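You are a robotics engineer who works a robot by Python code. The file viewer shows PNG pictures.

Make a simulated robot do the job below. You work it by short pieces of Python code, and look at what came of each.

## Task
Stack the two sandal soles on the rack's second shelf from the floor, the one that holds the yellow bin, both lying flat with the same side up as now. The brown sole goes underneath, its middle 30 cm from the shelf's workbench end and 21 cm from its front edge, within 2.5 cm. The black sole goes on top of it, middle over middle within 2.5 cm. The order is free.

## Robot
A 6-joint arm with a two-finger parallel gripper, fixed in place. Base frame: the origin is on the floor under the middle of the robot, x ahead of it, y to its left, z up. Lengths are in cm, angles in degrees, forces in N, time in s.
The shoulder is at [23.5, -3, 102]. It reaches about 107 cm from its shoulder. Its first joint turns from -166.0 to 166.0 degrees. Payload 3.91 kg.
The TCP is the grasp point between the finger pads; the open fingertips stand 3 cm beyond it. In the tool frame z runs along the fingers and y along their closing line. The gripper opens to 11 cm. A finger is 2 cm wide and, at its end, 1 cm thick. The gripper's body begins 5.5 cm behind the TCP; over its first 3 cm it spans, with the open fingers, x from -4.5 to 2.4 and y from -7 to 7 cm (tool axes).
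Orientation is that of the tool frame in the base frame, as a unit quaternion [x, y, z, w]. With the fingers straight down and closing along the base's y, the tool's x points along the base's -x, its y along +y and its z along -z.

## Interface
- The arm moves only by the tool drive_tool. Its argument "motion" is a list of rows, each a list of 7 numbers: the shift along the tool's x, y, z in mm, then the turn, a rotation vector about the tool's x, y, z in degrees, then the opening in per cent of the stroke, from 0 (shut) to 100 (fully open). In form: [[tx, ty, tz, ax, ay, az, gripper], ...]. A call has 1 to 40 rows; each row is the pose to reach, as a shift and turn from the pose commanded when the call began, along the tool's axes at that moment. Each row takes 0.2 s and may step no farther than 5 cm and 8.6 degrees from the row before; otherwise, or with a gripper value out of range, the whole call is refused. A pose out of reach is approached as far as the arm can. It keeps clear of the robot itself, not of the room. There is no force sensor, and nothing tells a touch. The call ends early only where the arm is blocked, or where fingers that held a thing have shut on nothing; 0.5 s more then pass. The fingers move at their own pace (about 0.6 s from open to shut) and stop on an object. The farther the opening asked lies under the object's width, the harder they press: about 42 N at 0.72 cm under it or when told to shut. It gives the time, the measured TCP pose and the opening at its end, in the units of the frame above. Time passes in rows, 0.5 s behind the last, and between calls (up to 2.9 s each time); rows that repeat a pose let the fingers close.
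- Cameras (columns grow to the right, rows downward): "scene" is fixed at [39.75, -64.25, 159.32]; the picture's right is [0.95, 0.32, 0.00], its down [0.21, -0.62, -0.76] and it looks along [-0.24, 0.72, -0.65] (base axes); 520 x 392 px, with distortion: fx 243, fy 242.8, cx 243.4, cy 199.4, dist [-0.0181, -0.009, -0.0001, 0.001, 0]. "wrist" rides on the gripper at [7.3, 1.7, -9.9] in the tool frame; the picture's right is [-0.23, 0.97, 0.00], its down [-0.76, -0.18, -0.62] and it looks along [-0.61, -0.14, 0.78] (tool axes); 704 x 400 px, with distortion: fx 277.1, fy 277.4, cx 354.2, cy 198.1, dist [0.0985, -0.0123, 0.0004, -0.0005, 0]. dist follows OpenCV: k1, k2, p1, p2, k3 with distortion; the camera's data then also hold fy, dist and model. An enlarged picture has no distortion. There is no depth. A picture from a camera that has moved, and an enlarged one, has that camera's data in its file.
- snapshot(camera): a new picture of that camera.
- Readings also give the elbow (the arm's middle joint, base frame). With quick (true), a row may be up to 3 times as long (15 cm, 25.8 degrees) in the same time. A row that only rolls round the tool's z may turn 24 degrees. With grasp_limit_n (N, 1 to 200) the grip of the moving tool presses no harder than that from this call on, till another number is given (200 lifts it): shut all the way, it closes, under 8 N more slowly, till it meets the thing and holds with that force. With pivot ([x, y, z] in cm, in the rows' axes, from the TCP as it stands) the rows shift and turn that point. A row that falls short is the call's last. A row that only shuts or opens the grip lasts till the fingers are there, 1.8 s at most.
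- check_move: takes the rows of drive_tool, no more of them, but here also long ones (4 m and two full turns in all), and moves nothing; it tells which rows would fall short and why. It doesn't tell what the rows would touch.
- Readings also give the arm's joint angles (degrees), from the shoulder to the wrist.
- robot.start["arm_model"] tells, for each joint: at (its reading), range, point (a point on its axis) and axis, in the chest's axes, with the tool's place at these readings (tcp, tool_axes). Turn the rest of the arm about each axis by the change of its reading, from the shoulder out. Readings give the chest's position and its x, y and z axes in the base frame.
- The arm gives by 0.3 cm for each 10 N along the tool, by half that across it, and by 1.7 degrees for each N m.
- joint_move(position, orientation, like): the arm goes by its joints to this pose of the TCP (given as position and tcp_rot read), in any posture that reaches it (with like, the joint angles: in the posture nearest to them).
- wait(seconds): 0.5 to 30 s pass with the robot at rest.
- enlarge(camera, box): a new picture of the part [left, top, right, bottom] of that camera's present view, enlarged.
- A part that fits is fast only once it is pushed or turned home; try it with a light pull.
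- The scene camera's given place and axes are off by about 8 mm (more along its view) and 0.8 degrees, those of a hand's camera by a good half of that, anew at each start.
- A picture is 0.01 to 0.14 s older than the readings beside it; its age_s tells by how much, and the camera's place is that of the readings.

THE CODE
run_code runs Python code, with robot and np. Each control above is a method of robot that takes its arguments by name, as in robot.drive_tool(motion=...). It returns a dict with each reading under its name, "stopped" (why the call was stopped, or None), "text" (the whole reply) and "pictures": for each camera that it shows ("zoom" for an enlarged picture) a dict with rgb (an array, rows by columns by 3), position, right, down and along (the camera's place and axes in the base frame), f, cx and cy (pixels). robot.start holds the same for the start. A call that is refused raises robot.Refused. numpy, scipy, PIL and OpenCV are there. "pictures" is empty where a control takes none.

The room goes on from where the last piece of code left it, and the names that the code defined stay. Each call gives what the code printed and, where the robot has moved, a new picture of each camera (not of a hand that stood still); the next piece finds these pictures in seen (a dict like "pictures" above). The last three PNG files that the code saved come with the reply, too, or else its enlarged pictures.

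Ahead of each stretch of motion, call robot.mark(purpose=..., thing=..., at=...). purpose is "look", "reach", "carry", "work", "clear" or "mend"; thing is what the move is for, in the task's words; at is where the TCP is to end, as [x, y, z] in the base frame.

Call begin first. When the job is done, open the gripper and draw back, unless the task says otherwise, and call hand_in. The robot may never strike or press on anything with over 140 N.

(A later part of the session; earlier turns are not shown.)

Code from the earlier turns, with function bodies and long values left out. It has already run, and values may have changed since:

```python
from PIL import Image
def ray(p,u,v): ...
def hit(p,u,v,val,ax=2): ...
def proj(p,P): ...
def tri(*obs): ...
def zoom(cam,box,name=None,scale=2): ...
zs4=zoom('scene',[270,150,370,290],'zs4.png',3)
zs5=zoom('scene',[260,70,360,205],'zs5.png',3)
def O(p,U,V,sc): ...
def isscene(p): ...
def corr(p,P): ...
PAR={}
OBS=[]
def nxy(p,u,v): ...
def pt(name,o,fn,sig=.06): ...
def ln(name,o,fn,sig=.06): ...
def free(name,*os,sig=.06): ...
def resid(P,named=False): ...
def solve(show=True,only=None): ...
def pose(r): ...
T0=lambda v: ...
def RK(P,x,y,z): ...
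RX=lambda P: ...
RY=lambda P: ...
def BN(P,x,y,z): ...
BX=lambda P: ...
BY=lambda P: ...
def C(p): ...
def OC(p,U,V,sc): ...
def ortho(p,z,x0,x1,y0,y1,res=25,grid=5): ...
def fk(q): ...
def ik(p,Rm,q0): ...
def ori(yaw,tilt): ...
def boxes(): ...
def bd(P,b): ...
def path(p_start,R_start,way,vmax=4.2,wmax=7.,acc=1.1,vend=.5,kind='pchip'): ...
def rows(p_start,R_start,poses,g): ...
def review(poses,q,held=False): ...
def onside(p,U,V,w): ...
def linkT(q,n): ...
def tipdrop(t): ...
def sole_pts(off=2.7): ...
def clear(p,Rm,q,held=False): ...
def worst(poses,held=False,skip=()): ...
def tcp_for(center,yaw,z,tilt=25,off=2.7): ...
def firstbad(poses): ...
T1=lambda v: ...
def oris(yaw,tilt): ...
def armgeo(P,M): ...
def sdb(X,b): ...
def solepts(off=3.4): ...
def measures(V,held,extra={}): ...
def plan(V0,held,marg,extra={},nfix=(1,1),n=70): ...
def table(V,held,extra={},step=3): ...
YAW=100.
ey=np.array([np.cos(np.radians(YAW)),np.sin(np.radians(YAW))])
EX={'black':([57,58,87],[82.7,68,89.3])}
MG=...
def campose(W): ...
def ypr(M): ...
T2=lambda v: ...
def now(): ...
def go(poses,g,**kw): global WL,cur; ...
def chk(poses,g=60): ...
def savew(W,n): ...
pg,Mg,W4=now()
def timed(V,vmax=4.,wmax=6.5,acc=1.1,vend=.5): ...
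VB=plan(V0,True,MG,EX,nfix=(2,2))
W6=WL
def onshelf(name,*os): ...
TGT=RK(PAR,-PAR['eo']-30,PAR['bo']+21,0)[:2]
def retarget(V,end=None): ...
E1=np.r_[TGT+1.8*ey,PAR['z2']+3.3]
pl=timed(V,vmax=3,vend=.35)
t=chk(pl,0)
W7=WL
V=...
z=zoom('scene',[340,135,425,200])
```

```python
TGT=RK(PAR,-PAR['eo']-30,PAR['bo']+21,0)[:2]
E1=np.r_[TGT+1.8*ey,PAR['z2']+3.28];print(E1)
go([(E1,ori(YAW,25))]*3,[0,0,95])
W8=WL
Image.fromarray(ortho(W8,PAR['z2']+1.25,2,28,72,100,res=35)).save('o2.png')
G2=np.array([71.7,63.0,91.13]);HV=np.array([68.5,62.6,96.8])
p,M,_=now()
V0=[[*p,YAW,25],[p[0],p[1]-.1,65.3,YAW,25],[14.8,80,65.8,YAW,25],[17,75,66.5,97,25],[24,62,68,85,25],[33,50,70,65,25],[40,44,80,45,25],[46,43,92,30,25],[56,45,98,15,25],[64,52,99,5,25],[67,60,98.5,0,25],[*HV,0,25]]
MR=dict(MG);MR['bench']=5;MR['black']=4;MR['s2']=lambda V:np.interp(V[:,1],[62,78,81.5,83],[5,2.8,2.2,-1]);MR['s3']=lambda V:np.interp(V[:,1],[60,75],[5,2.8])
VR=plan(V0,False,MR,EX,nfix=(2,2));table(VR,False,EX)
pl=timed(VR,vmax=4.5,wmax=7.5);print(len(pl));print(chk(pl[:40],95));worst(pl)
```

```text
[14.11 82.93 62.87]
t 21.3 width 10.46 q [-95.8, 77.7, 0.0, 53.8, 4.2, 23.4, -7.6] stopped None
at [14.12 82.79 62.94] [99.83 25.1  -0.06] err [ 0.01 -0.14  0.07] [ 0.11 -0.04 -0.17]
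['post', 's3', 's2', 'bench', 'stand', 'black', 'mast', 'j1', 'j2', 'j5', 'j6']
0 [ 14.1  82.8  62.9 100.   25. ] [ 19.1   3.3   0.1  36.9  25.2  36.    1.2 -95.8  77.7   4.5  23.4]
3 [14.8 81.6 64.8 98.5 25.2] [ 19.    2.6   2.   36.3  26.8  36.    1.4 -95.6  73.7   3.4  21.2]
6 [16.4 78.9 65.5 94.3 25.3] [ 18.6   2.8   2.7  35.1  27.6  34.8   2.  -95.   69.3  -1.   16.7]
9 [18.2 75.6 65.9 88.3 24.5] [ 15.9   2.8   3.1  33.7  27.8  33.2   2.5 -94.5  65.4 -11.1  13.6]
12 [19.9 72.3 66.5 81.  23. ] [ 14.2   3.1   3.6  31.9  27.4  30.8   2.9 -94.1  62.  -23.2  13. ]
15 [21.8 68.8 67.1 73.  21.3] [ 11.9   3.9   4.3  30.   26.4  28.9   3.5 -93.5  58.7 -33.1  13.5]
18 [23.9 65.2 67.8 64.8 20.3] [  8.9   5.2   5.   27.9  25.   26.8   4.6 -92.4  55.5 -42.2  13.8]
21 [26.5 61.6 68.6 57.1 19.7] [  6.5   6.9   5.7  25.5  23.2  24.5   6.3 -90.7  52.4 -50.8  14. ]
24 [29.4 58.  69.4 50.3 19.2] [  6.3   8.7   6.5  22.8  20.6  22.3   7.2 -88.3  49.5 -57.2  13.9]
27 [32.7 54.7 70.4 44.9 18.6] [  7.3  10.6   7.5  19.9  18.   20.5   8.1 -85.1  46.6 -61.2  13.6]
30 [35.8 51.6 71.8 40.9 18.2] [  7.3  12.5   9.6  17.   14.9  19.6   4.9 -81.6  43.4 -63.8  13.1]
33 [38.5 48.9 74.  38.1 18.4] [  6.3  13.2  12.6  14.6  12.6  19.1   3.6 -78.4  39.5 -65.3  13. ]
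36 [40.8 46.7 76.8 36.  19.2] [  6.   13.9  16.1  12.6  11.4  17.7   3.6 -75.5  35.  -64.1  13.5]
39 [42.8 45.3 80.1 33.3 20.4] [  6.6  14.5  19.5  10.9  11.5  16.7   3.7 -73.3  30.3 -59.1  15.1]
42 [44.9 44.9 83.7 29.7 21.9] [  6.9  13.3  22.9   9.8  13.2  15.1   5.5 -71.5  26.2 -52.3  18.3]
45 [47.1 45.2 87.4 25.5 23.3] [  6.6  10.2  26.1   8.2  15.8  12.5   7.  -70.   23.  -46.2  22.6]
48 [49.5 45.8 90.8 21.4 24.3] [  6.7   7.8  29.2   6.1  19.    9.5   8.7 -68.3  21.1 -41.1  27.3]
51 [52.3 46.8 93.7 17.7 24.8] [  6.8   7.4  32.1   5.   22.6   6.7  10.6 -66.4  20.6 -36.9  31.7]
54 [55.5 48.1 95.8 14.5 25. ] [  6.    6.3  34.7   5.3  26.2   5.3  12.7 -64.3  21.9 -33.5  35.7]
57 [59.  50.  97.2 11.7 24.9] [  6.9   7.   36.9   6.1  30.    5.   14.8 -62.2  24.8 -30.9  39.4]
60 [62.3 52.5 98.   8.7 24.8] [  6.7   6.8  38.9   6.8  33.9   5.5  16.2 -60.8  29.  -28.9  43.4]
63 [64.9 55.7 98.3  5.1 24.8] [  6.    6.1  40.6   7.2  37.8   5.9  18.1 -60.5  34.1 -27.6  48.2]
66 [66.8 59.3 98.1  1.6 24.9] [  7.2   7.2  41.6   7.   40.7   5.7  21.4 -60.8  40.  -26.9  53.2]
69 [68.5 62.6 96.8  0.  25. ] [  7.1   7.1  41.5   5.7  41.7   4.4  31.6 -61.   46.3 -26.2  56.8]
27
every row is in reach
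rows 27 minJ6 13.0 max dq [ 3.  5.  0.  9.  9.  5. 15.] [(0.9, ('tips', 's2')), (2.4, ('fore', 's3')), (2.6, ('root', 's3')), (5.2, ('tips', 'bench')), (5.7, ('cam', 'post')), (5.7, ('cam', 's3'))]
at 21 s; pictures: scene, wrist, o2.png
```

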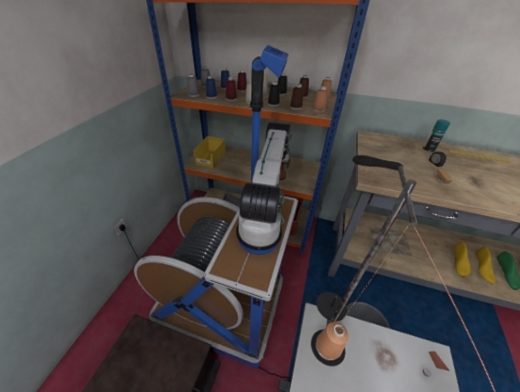

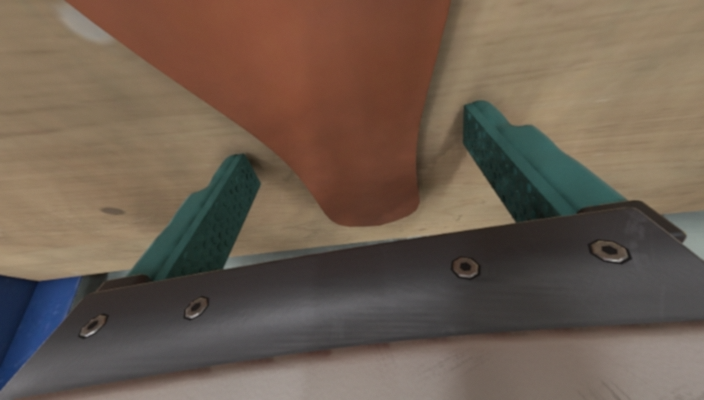

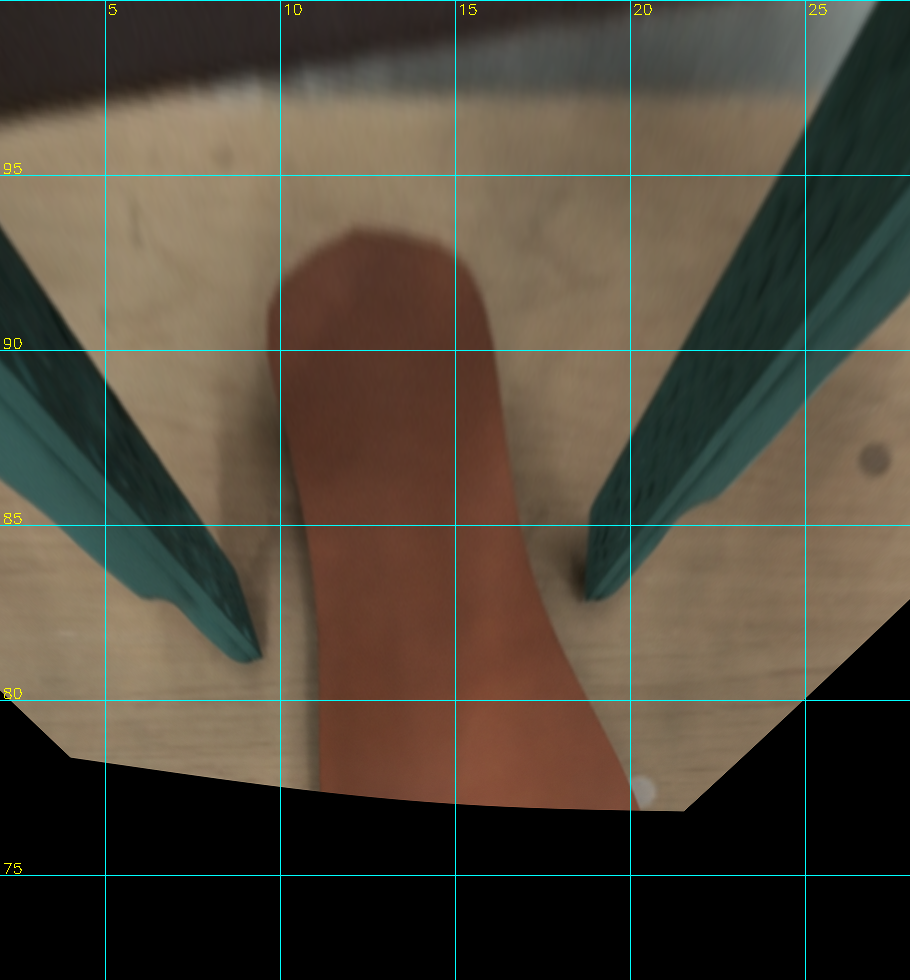

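```python
HV=np.array([70.8,62.95,94.2])
V0=list(V0[:-2])+[[67,58,99,2,25],[69.3,62.2,97,0,25],[*HV,0,25]]
MR['bench']=lambda V:np.interp(V[:,1],[58,63],[5,2.5]);MR['black']=lambda V:np.interp(V[:,1],[58,63],[4,1]);MR['post']=6.5
VR=plan(V0,False,MR,EX,nfix=(2,2));table(VR,False,EX,4)
k=int(np.argmin(np.abs(VR[:30,1]-67)));print(k)
pl=timed(VR[:k+1],vmax=3.5,vend=.8);t=chk(pl,95);print(t);worst(pl);assert 'every row' in t
robot.mark(purpose='clear',thing='brown sole',at=list(map(float,VR[k,:3])))
go(pl,95)
W9=WL
Image.fromarray(ortho(W9,PAR['z2']+1.25,0,30,62,100,res=28)).save('o2.png')
```

```text
['post', 's3', 's2', 'bench', 'stand', 'black', 'mast', 'j1', 'j2', 'j5', 'j6']
0 [ 14.1  82.8  62.9 100.   25. ] [ 19.1   3.3   0.1  36.9  25.2  36.    1.2 -95.8  77.7   4.5  23.4]
4 [15.4 80.7 65.2 97.1 25.4] [ 18.9   2.7   2.4  35.9  27.2  35.5   1.6 -95.4  72.    2.2  19.4]
8 [17.7 76.2 65.9 90.1 24.6] [ 16.5   2.8   3.   34.3  27.7  33.9   2.3 -94.7  66.1  -7.9  14. ]
12 [20.  70.7 66.8 81.  21.7] [ 13.9   3.4   3.9  31.8  27.1  30.6   2.9 -94.1  60.5 -21.9  13. ]
16 [22.6 64.9 68.  70.4 18.8] [ 10.1   5.1   5.1  29.1  25.1  27.7   4.1 -92.9  55.1 -32.6  13.2]
20 [26.2 59.3 69.4 60.1 16.6] [  6.8   7.4   6.5  25.5  21.   24.2   5.7 -90.2  50.1 -39.1  13.1]
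24 [31.2 55.  71.1 52.6 14.5] [  7.5   9.3   8.3  20.6  17.8  20.1   6.4 -85.1  45.8 -36.9  13. ]
28 [36.2 51.4 73.7 48.4 13.6] [  6.7  10.8  11.7  15.8  14.9  17.2   3.4 -79.4  41.  -32.7  13. ]
32 [39.7 48.1 77.7 46.4 14.9] [  6.5  11.9  16.6  12.5  12.2  16.6   3.5 -75.2  34.4 -33.4  13.1]
36 [42.5 45.9 82.4 43.7 17.5] [  6.6  13.6  21.7  10.1  12.1  16.2   5.  -72.   27.5 -34.9  14.5]
40 [45.5 45.2 87.1 39.  20.4] [  6.9  10.9  26.    8.9  14.3  15.4   7.6 -69.4  22.2 -34.9  18. ]
44 [48.8 45.6 91.3 33.3 22.6] [  6.5   8.1  29.8   6.   18.1  11.6   9.9 -67.1  19.2 -33.2  23. ]
48 [52.5 46.8 94.6 27.4 23.9] [  7.    7.1  32.9   5.   22.5   7.7  12.2 -64.8  19.1 -31.   28.5]
52 [56.9 49.  96.7 21.8 24.5] [  6.5   6.6  35.6   5.6  27.2   5.6  14.6 -62.4  21.9 -29.1  33.7]
56 [61.2 52.  97.8 16.3 24.7] [  7.8   7.9  38.    6.6  32.    5.3  16.3 -60.7  27.  -27.6  39.1]
60 [64.9 55.6 98.1 10.3 24.8] [  6.5   6.6  40.1   7.   36.9   5.7  18.1 -60.   33.3 -26.8  45.2]
64 [67.7 59.5 97.6  4.3 24.9] [  8.2   8.2  41.5   6.5  41.4   5.2  22.6 -60.1  40.7 -26.3  51.7]
68 [70.2 62.5 95.3  0.2 25. ] [  8.4   8.4  41.3   4.1  41.    2.8  34.8 -59.9  48.2 -26.2  55.8]
69 [70.8 63.  94.2  0.  25. ] [  8.6   8.7  40.8   3.1  40.3   1.8  36.1 -59.7  49.9 -26.2  55.7]
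15
every row is in reach
rows 9 minJ6 13.0 max dq [ 0.  4.  0.  8.  8.  4. 12.] [(0.9, ('tips', 's2')), (2.4, ('fore', 's3')), (2.6, ('root', 's3')), (7.8, ('cam', 's2')), (8.0, ('body', 's2')), (9.5, ('hand', 's2'))]
t 23.5 width 10.46 q [-93.1, 56.4, 0.0, 93.5, -29.0, 13.3, 47.2] stopped None
at [21.97 66.61 67.71] [73.22 19.45  0.03] err [0.12 0.25 0.04] [0.06 0.02 0.1 ]
at 24 s; pictures: scene, wrist, o2.png
```

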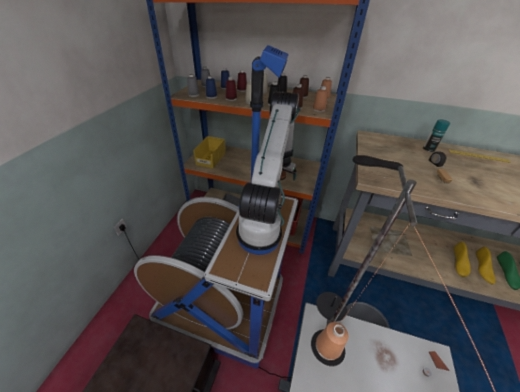

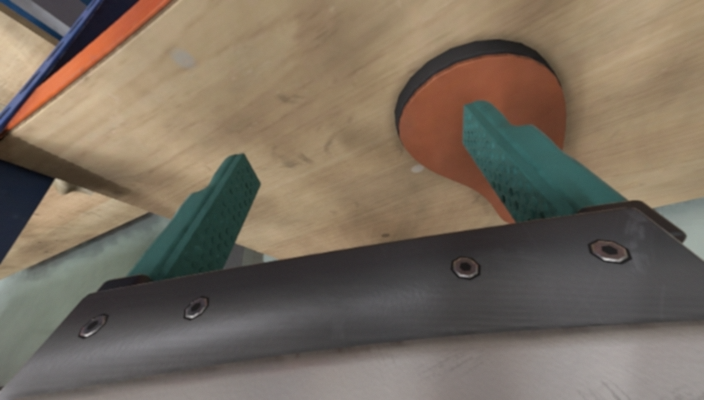

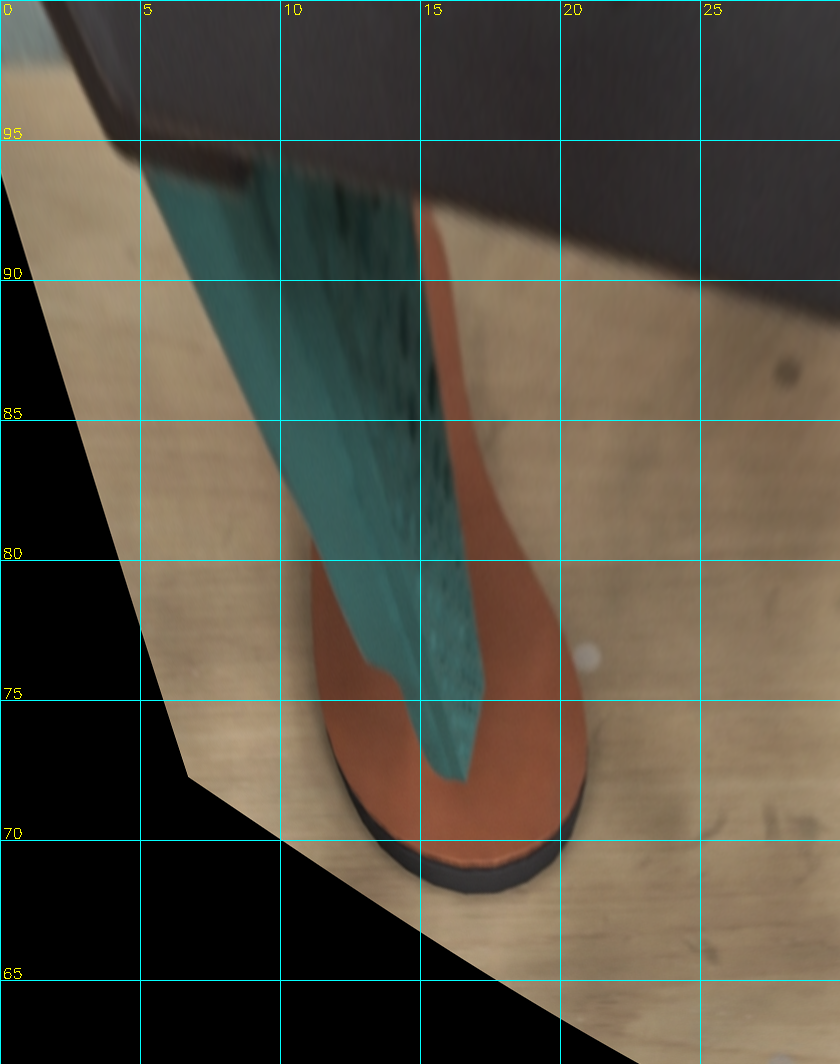

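```python
V=retarget(VR[k:]);pl=timed(V,vmax=4.3,wmax=7);t=chk(pl,95);print(t);worst(pl);assert 'every row' in t
robot.mark(purpose='reach',thing='black sole',at=list(map(float,G2)))
go(pl,95)
W10=WL
z=zoom('scene',[340,135,425,200]);Image.fromarray(ortho(z,PAR['zb']+1.25,54,90,52,72,res=35)).save('o1.png')
Image.fromarray(ortho(W10,PAR['zb']+1.25,54,90,52,72,res=35)).save('o2.png')
```

```text
every row is in reach
rows 23 minJ6 13.0 max dq [3. 6. 0. 9. 3. 5. 7.] [(3.2, ('tips', 'bench')), (4.2, ('fore', 's3')), (5.1, ('tips', 's2')), (6.1, ('cam', 'post')), (6.1, ('cam', 's3')), (6.3, ('body', 'post'))]
t 28.5 width 10.46 q [-59.7, 49.8, 0.0, 64.4, -26.1, 55.4, 72.5] stopped None
at [70.65 62.96 94.13] [ 0.26 24.96  0.14] err [-0.15  0.01 -0.07] [0.14 0.04 0.26]
at 29 s; pictures: scene, wrist, o1.png, o2.png
```

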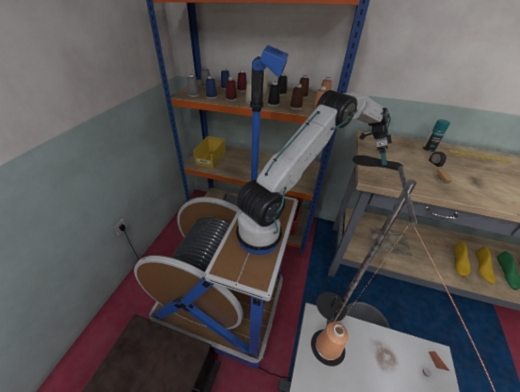

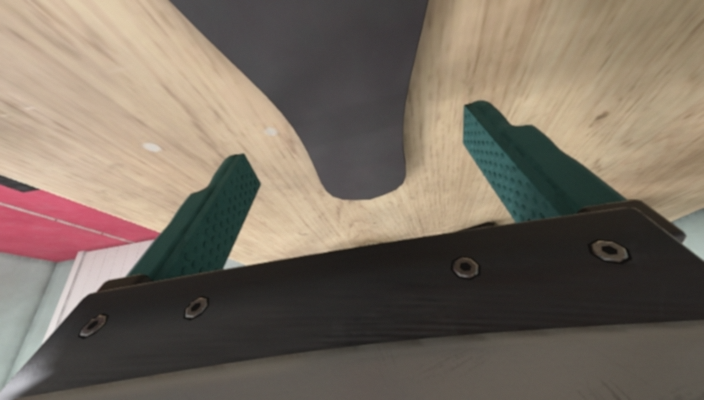

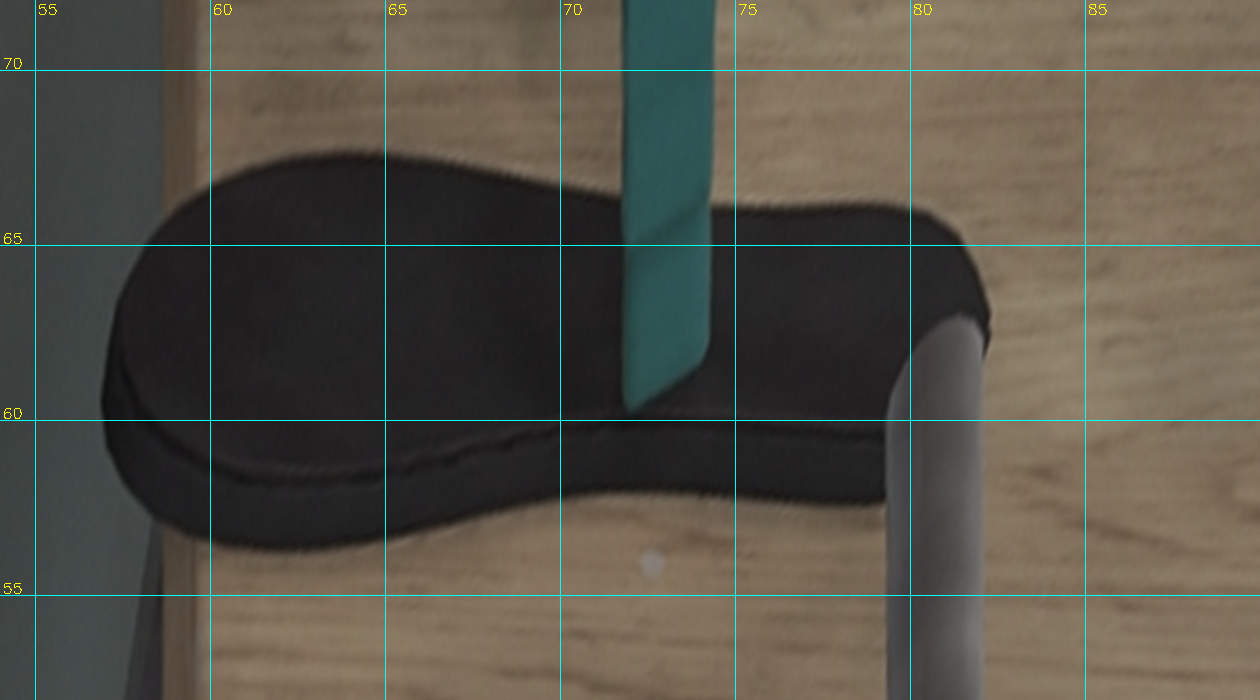

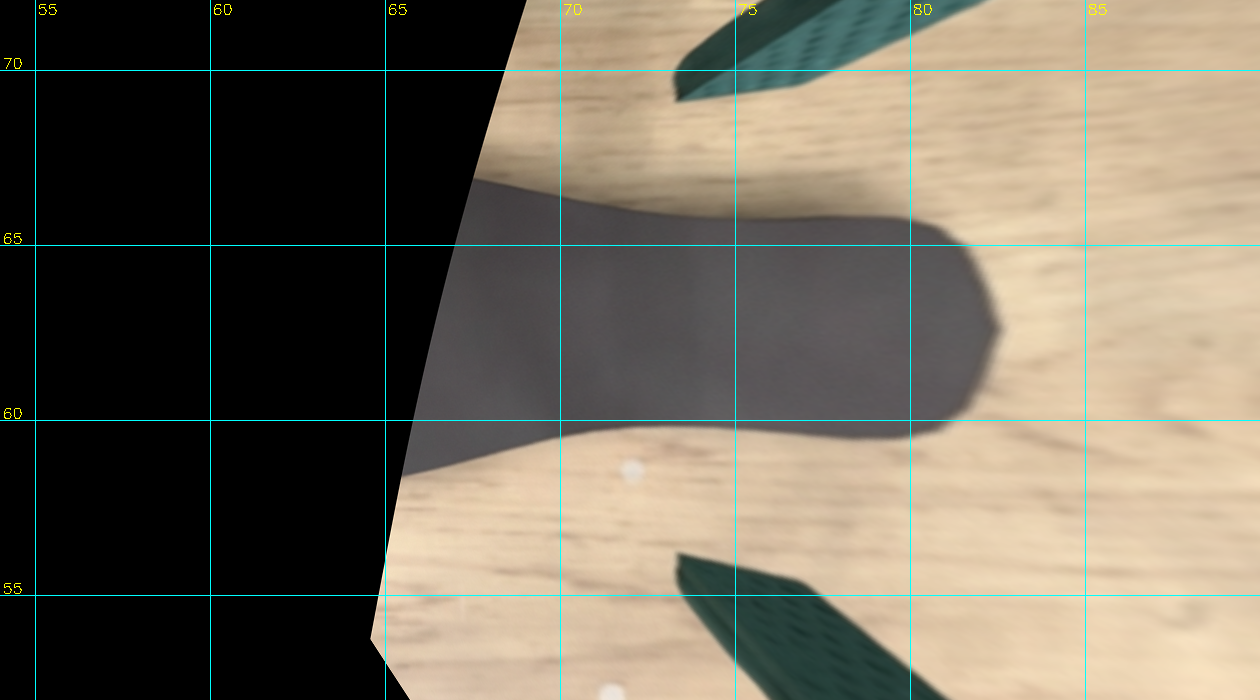

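```python
G2=np.array([71.8,62.88,91.13])
p,M,_=now();pl=path(p,M,[(G2,ori(-.8,25))],vmax=2,vend=.4)
go(pl+[pl[-1]],list(np.linspace(92,82,len(pl)))+[0],grasp_limit_n=35)
pg2,Mg2,W11=now()
z=zoom('scene',[340,135,425,200]);Image.fromarray(ortho(z,PAR['zb']+1.25,54,90,52,72,res=35)).save('o1.png')
Image.fromarray(ortho(W11,PAR['zb']+1.25,54,90,52,72,res=35)).save('o2.png')
Image.fromarray(((W11['rgb']*.5+W4['rgb']*.5)).astype(np.uint8)).resize((1408,800),Image.BICUBIC).save('w.png')
```

```text
t 30.8 width 6.52 q [-59.1, 52.7, 0.0, 62.9, -27.0, 54.7, 74.1] stopped None
at [71.83 62.95 91.14] [-1.13 25.09 -0.25] err [0.03 0.07 0.01] [-0.25 -0.09 -0.33]
at 31 s; pictures: scene, wrist, o1.png, o2.png, w.png
```

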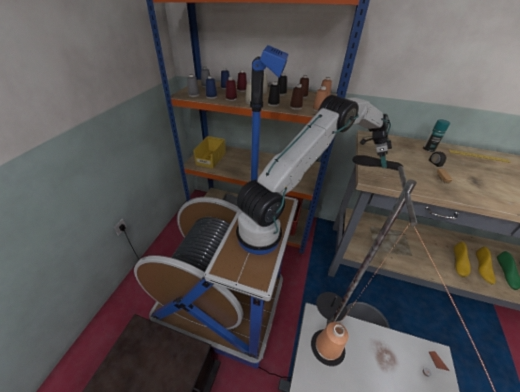

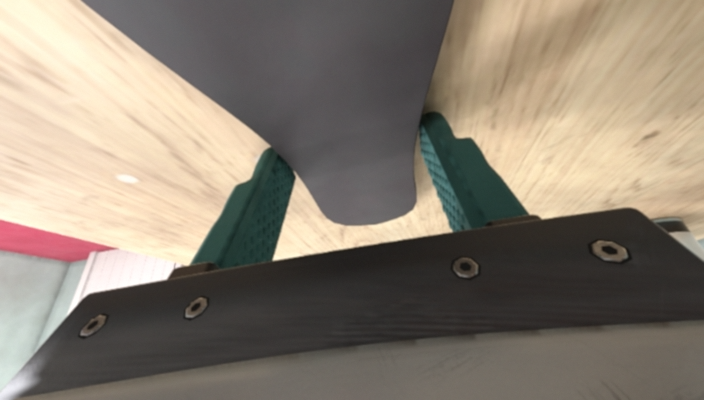

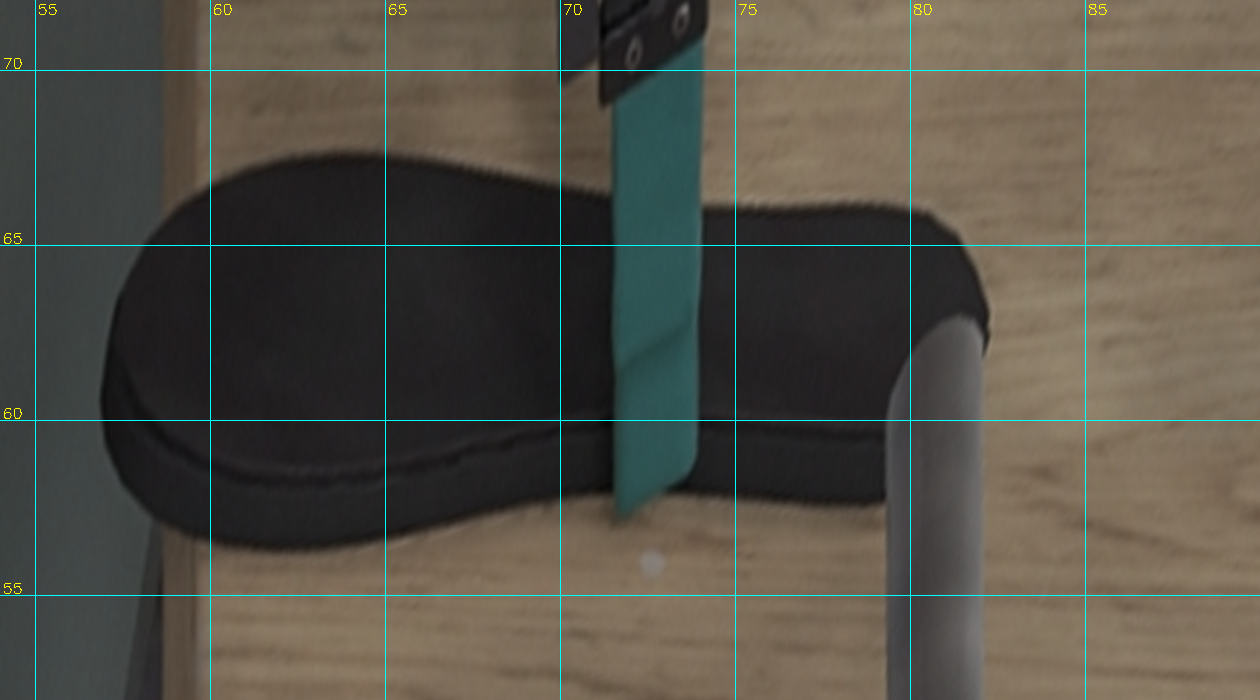

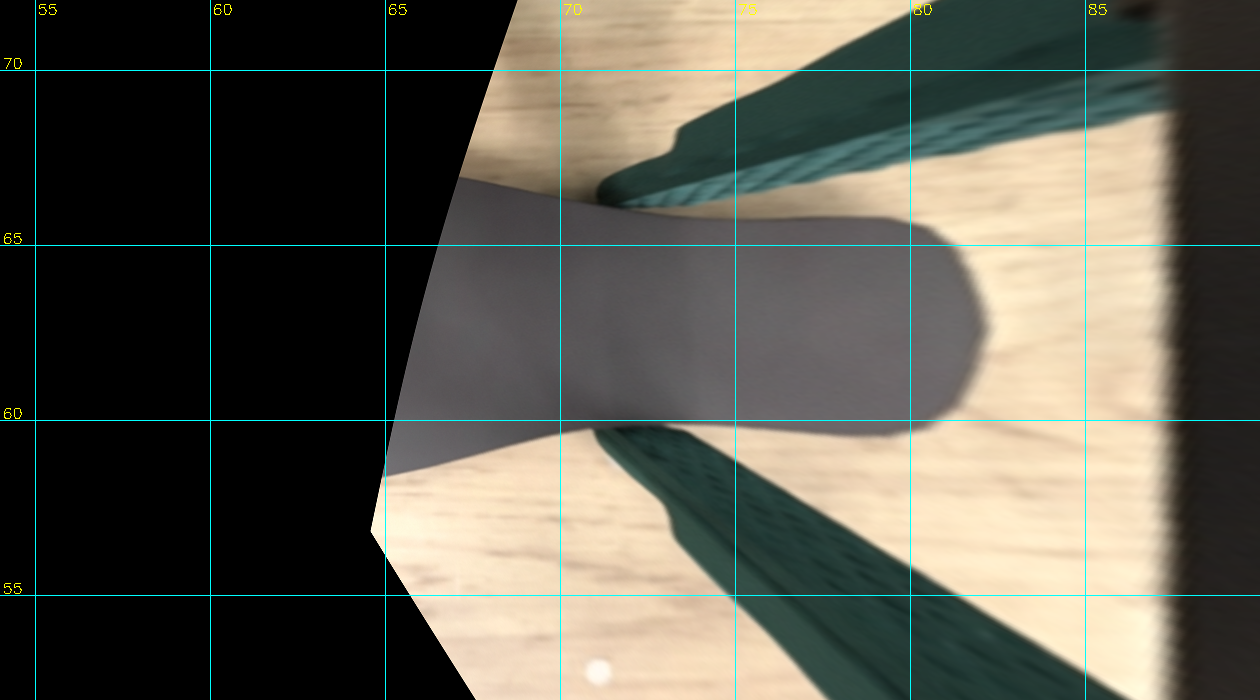

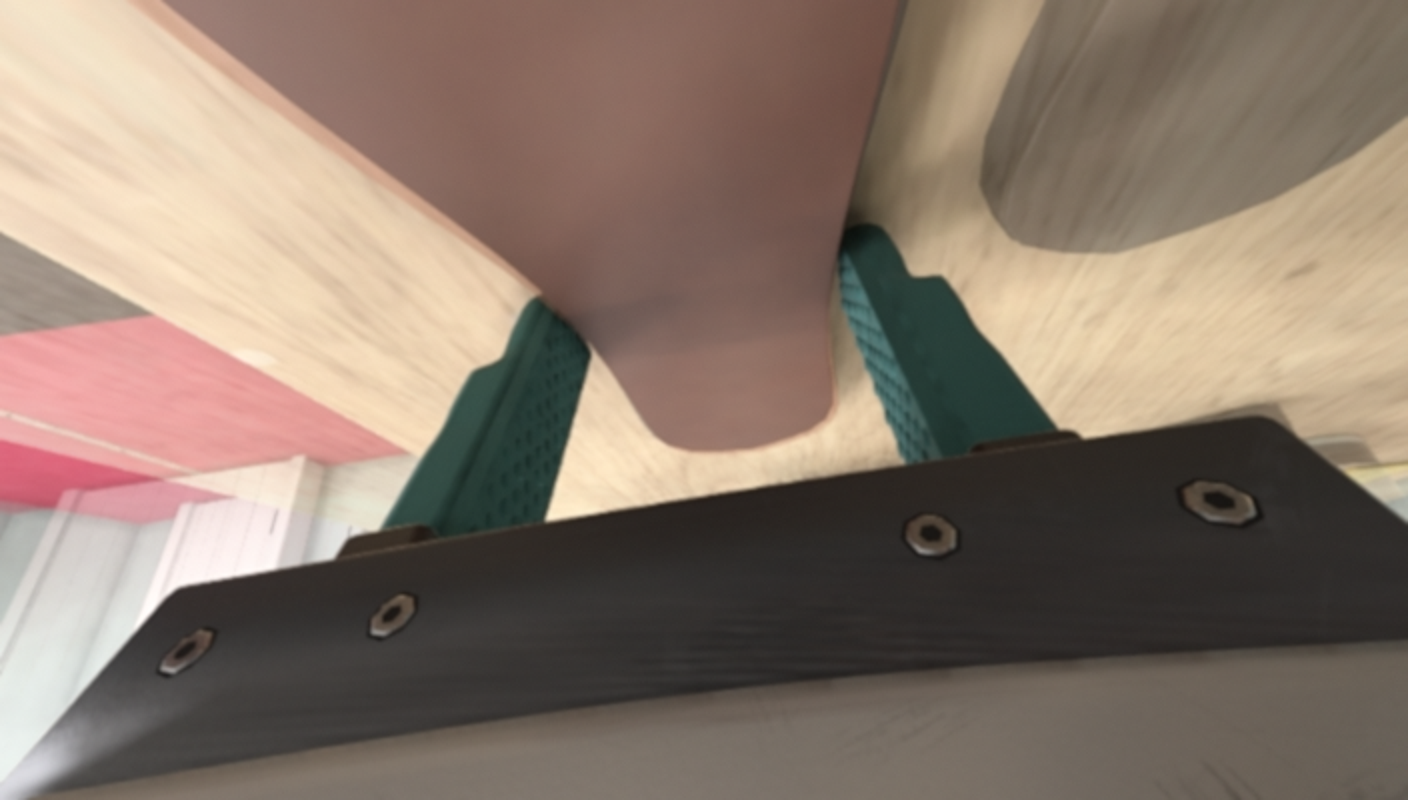

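```python
solepts.__defaults__=(2.9,)
YAW2=100.6;E2=np.array([14.1,83.05,PAR['z2']+1.25+3.3])
EX2={'brown':([9.4,68.9,59],[21.2,93.7,60.87])}
V0=[[*pg2,-1,25],[71.8,62.8,95,-1,25],[69,57,98,4,25],[61,48,98,17,25],[50,46,96,30,25],[44,45.5,86,36,24],[40,45.5,74,38,21],[30,48,68.5,45,18],[25,60,68.5,60,20],[19,73,66.5,85,24],[14.6,80.5,66,YAW2,25],[*E2[:2],65.3,YAW2,25],[*E2,YAW2,25]]
M2=dict(MG);M2['post']=6.3;M2['bench']=lambda V:np.interp(V[:,1],[57,62.9],[4.7,-1]);M2['s2']=lambda V:np.interp(V[:,1],[62,75],[4.5,2]).clip(None,np.interp(V[:,1],[80,83],[9,0]))
M2['brown']=lambda V:np.interp(V[:,1],[66,76,82,83.05],[2.8,1.6,1.0,-.5]);M2['s3']=lambda V:np.interp(V[:,1],[60,76],[5,2.5])
VK=plan(V0,True,M2,EX2,nfix=(2,2));table(VK,True,EX2,2)
print(chk([(v[:3],ori(*v[3:])) for v in VK[2::2]]+[(E2,ori(YAW2,25))]))
```

```text
['post', 's3', 's2', 'bench', 'stand', 'brown', 'mast', 'j1', 'j2', 'j5', 'j6']
0 [71.8 63.  91.1 -1.  25. ] [  9.3   9.4  30.7  -0.2  38.8  45.5  37.9 -59.1  52.6 -26.9  54.2]
2 [71.3 62.3 93.9 -0.1 25. ] [  9.3   9.3  33.1   2.6  39.9  46.9  36.4 -59.1  49.6 -26.4  54.9]
4 [70.  60.7 95.8  2.1 25.1] [  9.1   9.2  34.4   4.5  38.   47.4  30.9 -59.2  45.1 -26.5  53. ]
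6 [68.1 58.7 96.9  5.3 25.2] [  8.8   8.8  35.1   5.6  35.2  47.4  22.8 -59.5  40.1 -27.   49.7]
8 [65.9 56.3 97.7  8.8 25.3] [  6.9   7.1  35.5   6.4  32.   47.1  19.4 -59.8  35.1 -27.5  46. ]
10 [63.5 54.  98.2 12.6 25.4] [  6.8   7.   35.9   6.9  28.7  46.9  16.7 -60.3  30.4 -28.2  42.4]
12 [60.9 51.8 98.4 16.3 25.6] [  7.6   7.7  36.3   7.1  25.5  46.6  15.9 -61.1  26.  -28.9  39. ]
14 [58.  49.8 98.4 19.8 25.7] [  6.3   6.3  36.5   7.1  22.3  46.2  14.6 -62.4  22.  -29.9  36. ]
16 [54.8 48.2 98.1 23.1 25.8] [  6.6   7.   36.5   6.9  19.3  45.4  12.9 -64.1  18.7 -31.2  33.5]
18 [51.7 46.9 97.4 26.  25.8] [  6.6   6.7  35.6   6.2  16.6  44.4  10.7 -66.3  16.2 -32.9  31.2]
20 [49.  45.9 96.2 28.4 25.5] [  6.3   6.8  34.4   5.2  14.1  43.3   8.6 -68.4  14.9 -34.8  29. ]
22 [46.9 45.2 94.3 30.2 24.9] [  6.8   7.9  32.7   4.6  11.8  41.7   7.  -70.   15.1 -36.9  26.6]
24 [45.5 44.7 91.8 31.4 23.9] [  7.3   8.7  30.4   5.    9.8  39.5   5.9 -71.1  16.6 -39.3  24.1]
26 [44.5 44.5 88.8 32.  22.6] [  7.4  10.1  27.2   6.2   8.2  37.    5.2 -71.8  19.5 -42.1  21.5]
28 [43.7 44.5 85.5 31.9 21.1] [  7.3  12.2  23.8   7.1   7.6  34.3   4.6 -72.4  23.4 -45.5  19.1]
30 [42.8 44.8 81.9 31.3 19.4] [  6.9  14.2  20.2   8.    8.   31.5   3.9 -73.1  27.9 -49.2  17. ]
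32 [41.7 45.2 78.4 30.5 17.8] [  6.5  14.   16.6   9.1   8.5  28.8   3.6 -74.1  32.5 -52.7  15.4]
34 [40.2 45.7 75.2 29.6 16.4] [  6.3  14.3  13.4  10.7   9.   26.1   4.4 -75.8  36.7 -55.8  14.2]
36 [37.9 46.1 72.6 29.1 15.2] [  6.9  15.   10.9  13.    9.5  23.5   4.1 -78.2  40.  -58.5  13.5]
38 [35.3 46.5 70.7 29.3 14.4] [  6.8  15.1   9.2  15.7   9.9  21.    3.5 -81.1  42.5 -60.1  13.1]
40 [32.6 47.2 69.4 30.5 14. ] [  6.3  14.6   7.7  18.5  10.4  18.8   4.1 -84.2  44.3 -60.4  13. ]
42 [30.3 48.4 68.8 33.3 13.9] [  6.5  13.9   6.2  21.   11.2  16.6   3.9 -86.9  45.5 -59.   13.1]
44 [28.6 50.  68.8 37.7 14.3] [  6.1  12.9   4.8  22.9  12.1  14.5   3.5 -88.8  46.2 -56.6  13.3]
46 [27.2 52.2 69.  43.2 14.9] [  6.4  11.6   4.4  24.6  13.5  12.4   3.6 -90.1  46.8 -53.6  13.5]
48 [26.1 54.8 69.2 49.4 15.8] [  7.2  10.1   4.6  26.   15.4  10.3   3.4 -91.1  47.9 -50.3  13.6]
50 [25.  57.9 69.1 55.9 16.8] [  8.9   8.4   4.7  26.9  17.8   7.2   3.7 -91.9  49.6 -46.7  13.5]
52 [23.8 61.2 68.7 62.3 18. ] [  8.9   6.8   4.5  27.9  20.5   4.9   4.4 -92.5  51.9 -42.4  13.3]
54 [22.7 64.5 68.2 68.5 19.3] [ 10.    5.3   4.2  29.   23.4   3.4   3.9 -93.1  54.6 -37.1  13.1]
56 [21.4 67.8 67.6 74.6 20.6] [ 12.    4.1   3.8  30.3  26.1   2.7   3.4 -93.6  57.5 -30.7  13. ]
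58 [20.1 71.  66.9 80.3 22. ] [ 13.8   3.3   3.4  31.6  27.2   2.3   3.  -94.   60.5 -23.1  13.1]
60 [18.8 73.9 66.4 85.6 23.2] [ 15.1   2.8   3.1  33.   28.1   1.9   2.6 -94.4  63.5 -14.6  13.8]
62 [17.5 76.8 65.9 90.5 24.1] [ 16.9   2.6   2.8  34.5  27.8   1.6   2.2 -94.8  66.7  -6.5  15.6]
64 [16.1 79.4 65.6 94.9 24.7] [ 18.8   2.6   2.5  35.4  27.6   1.4   1.8 -95.2  70.1  -0.3  18.5]
66 [14.9 81.6 65.2 98.4 24.9] [ 18.9   2.5   2.2  36.2  27.    1.    1.5 -95.5  73.4   3.3  21.8]
68 [ 14.2  82.9  64.6 100.3  25. ] [ 19.    2.6   1.6  36.8  26.1   0.4   1.3 -95.7  76.    4.8  24. ]
69 [ 14.1  83.   64.1 100.6  25. ] [ 19.    2.7   1.2  36.9  25.7  -0.    1.3 -95.7  76.8   5.   24.2]
every row is in reach
at 31 s; pictures: scene, wrist
```

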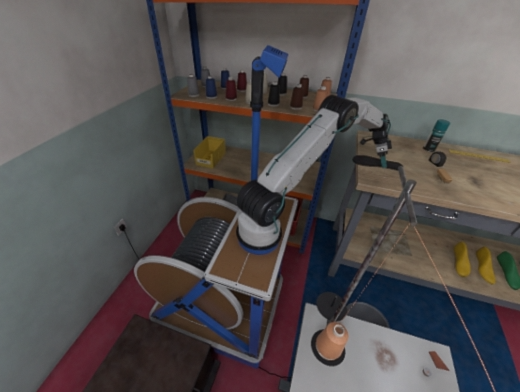

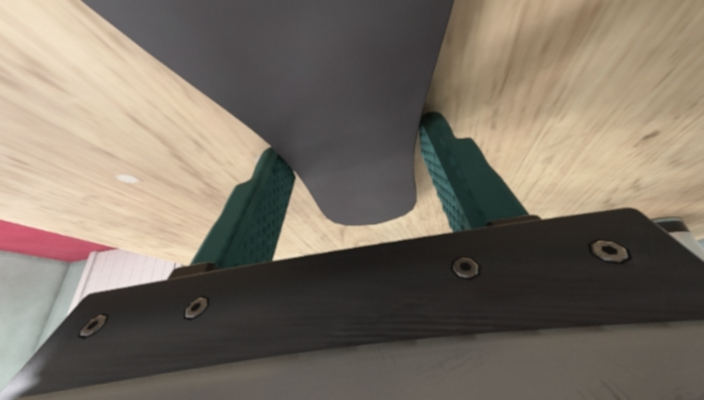

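```python
pl=timed(VK[:51]);t=chk(pl,0);print(len(pl),t);assert 'every row' in t
robot.mark(purpose='carry',thing='black sole',at=list(map(float,E2)))
go(pl,0,grasp_limit_n=200)
W12=WL
Image.fromarray(ortho(W12,PAR['z2']+1.25,0,30,62,100,res=28)).save('o2.png')
Image.fromarray(((W11['rgb']*.5+W12['rgb']*.5)).astype(np.uint8)).resize((1408,800),Image.BICUBIC).save('w.png')
```

```text
25 every row is in reach
t 36.1 width 6.51 q [-91.8, 49.2, 0.0, 107.6, -45.6, 13.5, 79.6] stopped None
at [25.1  57.7  69.34] [55.82 16.61  0.13] err [ 0.11 -0.17  0.23] [-0.08  0.21 -0.03]
at 36 s; pictures: scene, wrist, o2.png, w.png
```

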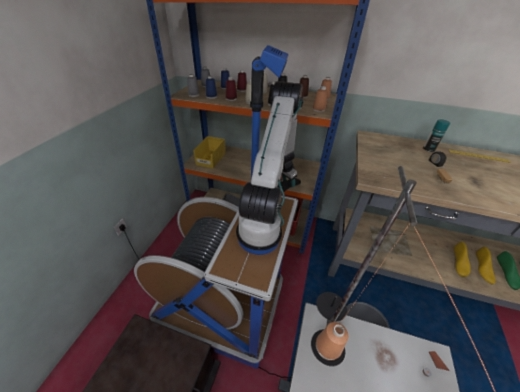

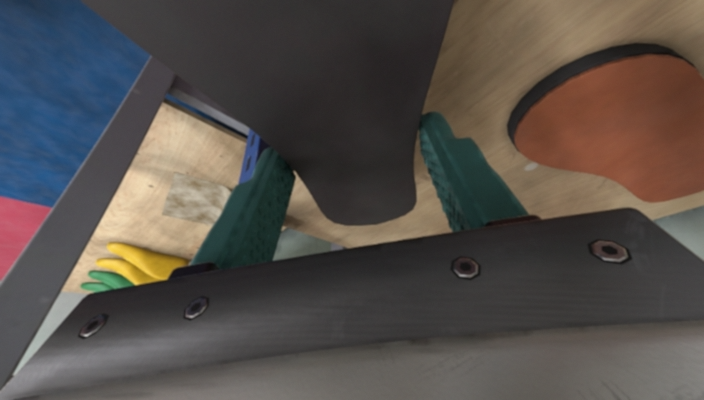

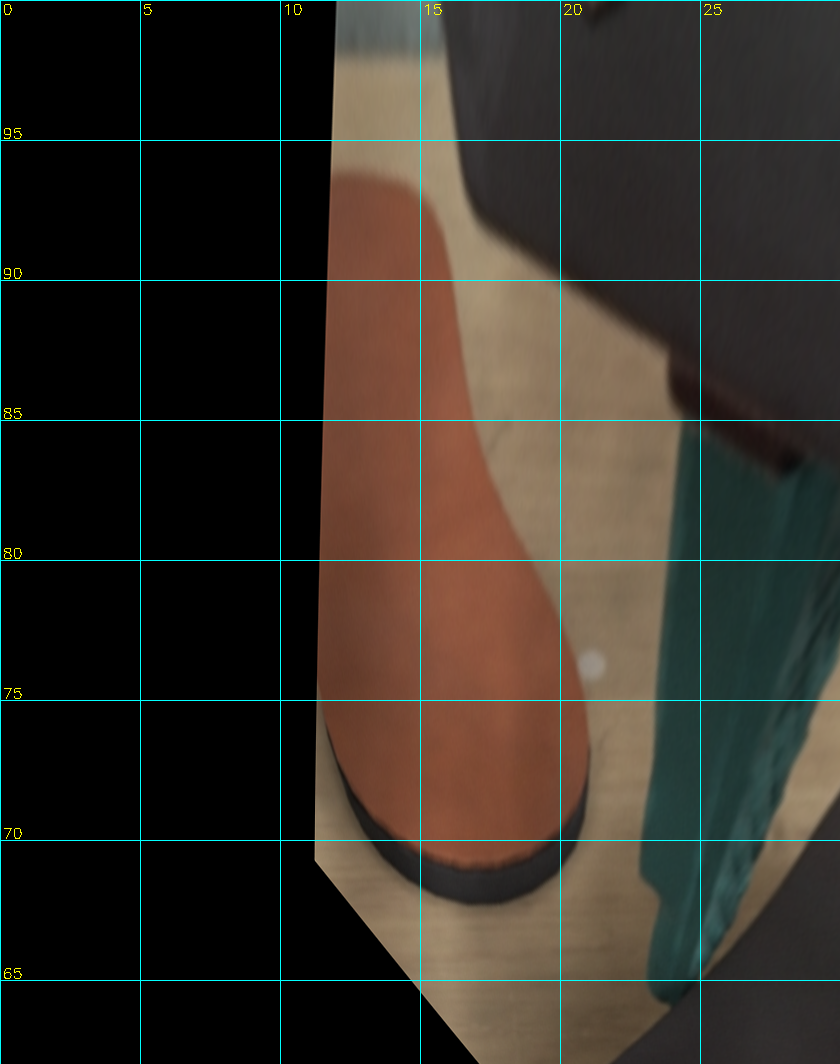

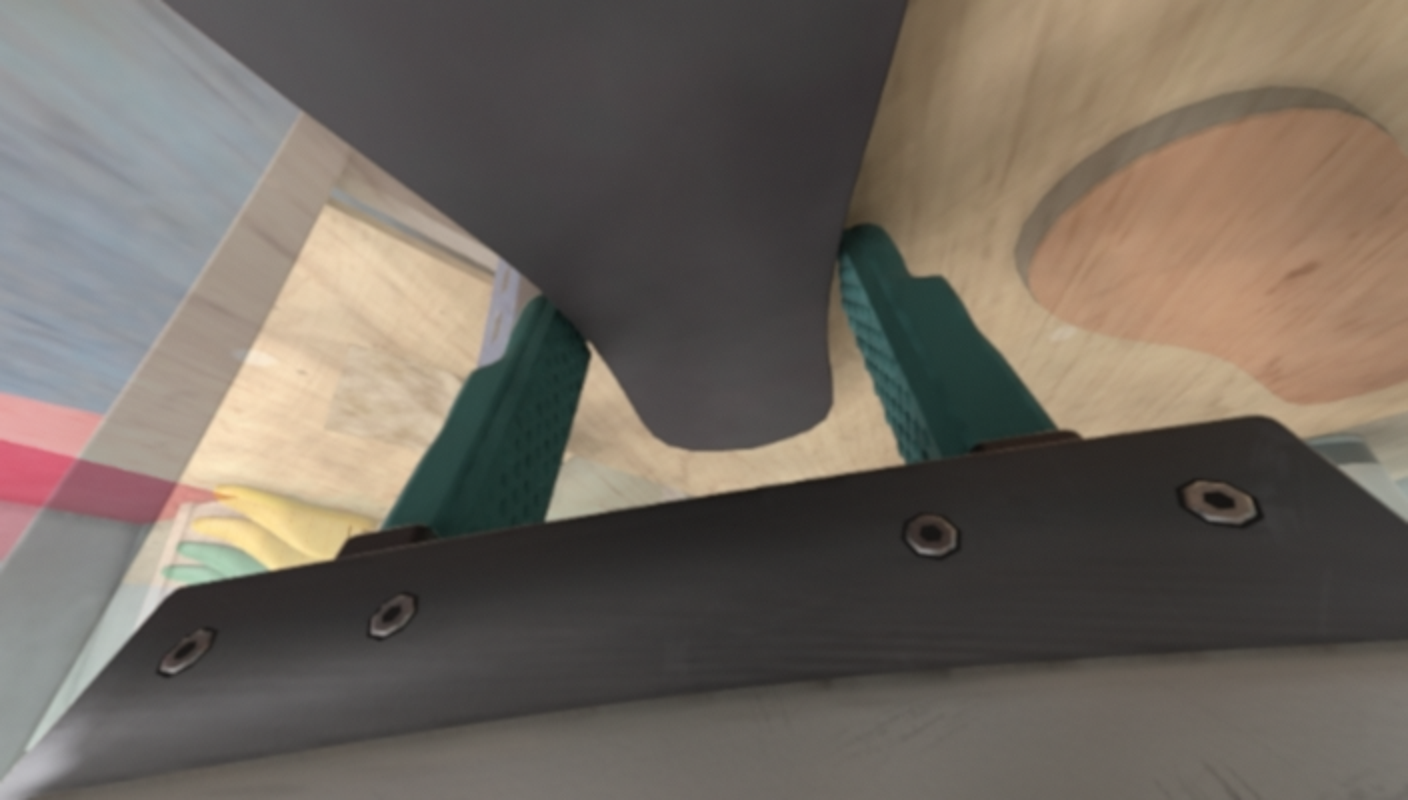

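```python
V=retarget(VK[50:],[*E2[:2],E2[2]+.4,YAW2,25])
pl=timed(V,vmax=3,vend=.35);t=chk(pl,0);print(len(pl),t);worst(pl);assert 'every row' in t
go(pl,0)
W13=WL
z=zoom('scene',[262,140,327,190],'z.png',2)
Image.fromarray(((W11['rgb']*.5+W13['rgb']*.5)).astype(np.uint8)).resize((1408,800),Image.BICUBIC).save('w.png')
```

```text
13 every row is in reach
rows 13 minJ6 13.0 max dq [ 0.  3.  0.  7.  7.  3. 11.] [(1.8, ('tips', 's2')), (2.2, ('fore', 's3')), (2.2, ('root', 's3')), (8.6, ('body', 'post')), (8.7, ('cam', 's2')), (8.9, ('body', 's2'))]
t 39.1 width 6.51 q [-95.8, 76.4, 0.0, 54.3, 4.8, 24.4, -9.0] stopped None
at [13.93 83.16 64.49] [100.92  25.08  -0.18] err [-0.17  0.11 -0.05] [ 0.12 -0.16  0.32]
at 39 s; pictures: scene, wrist, z.png, w.png
```

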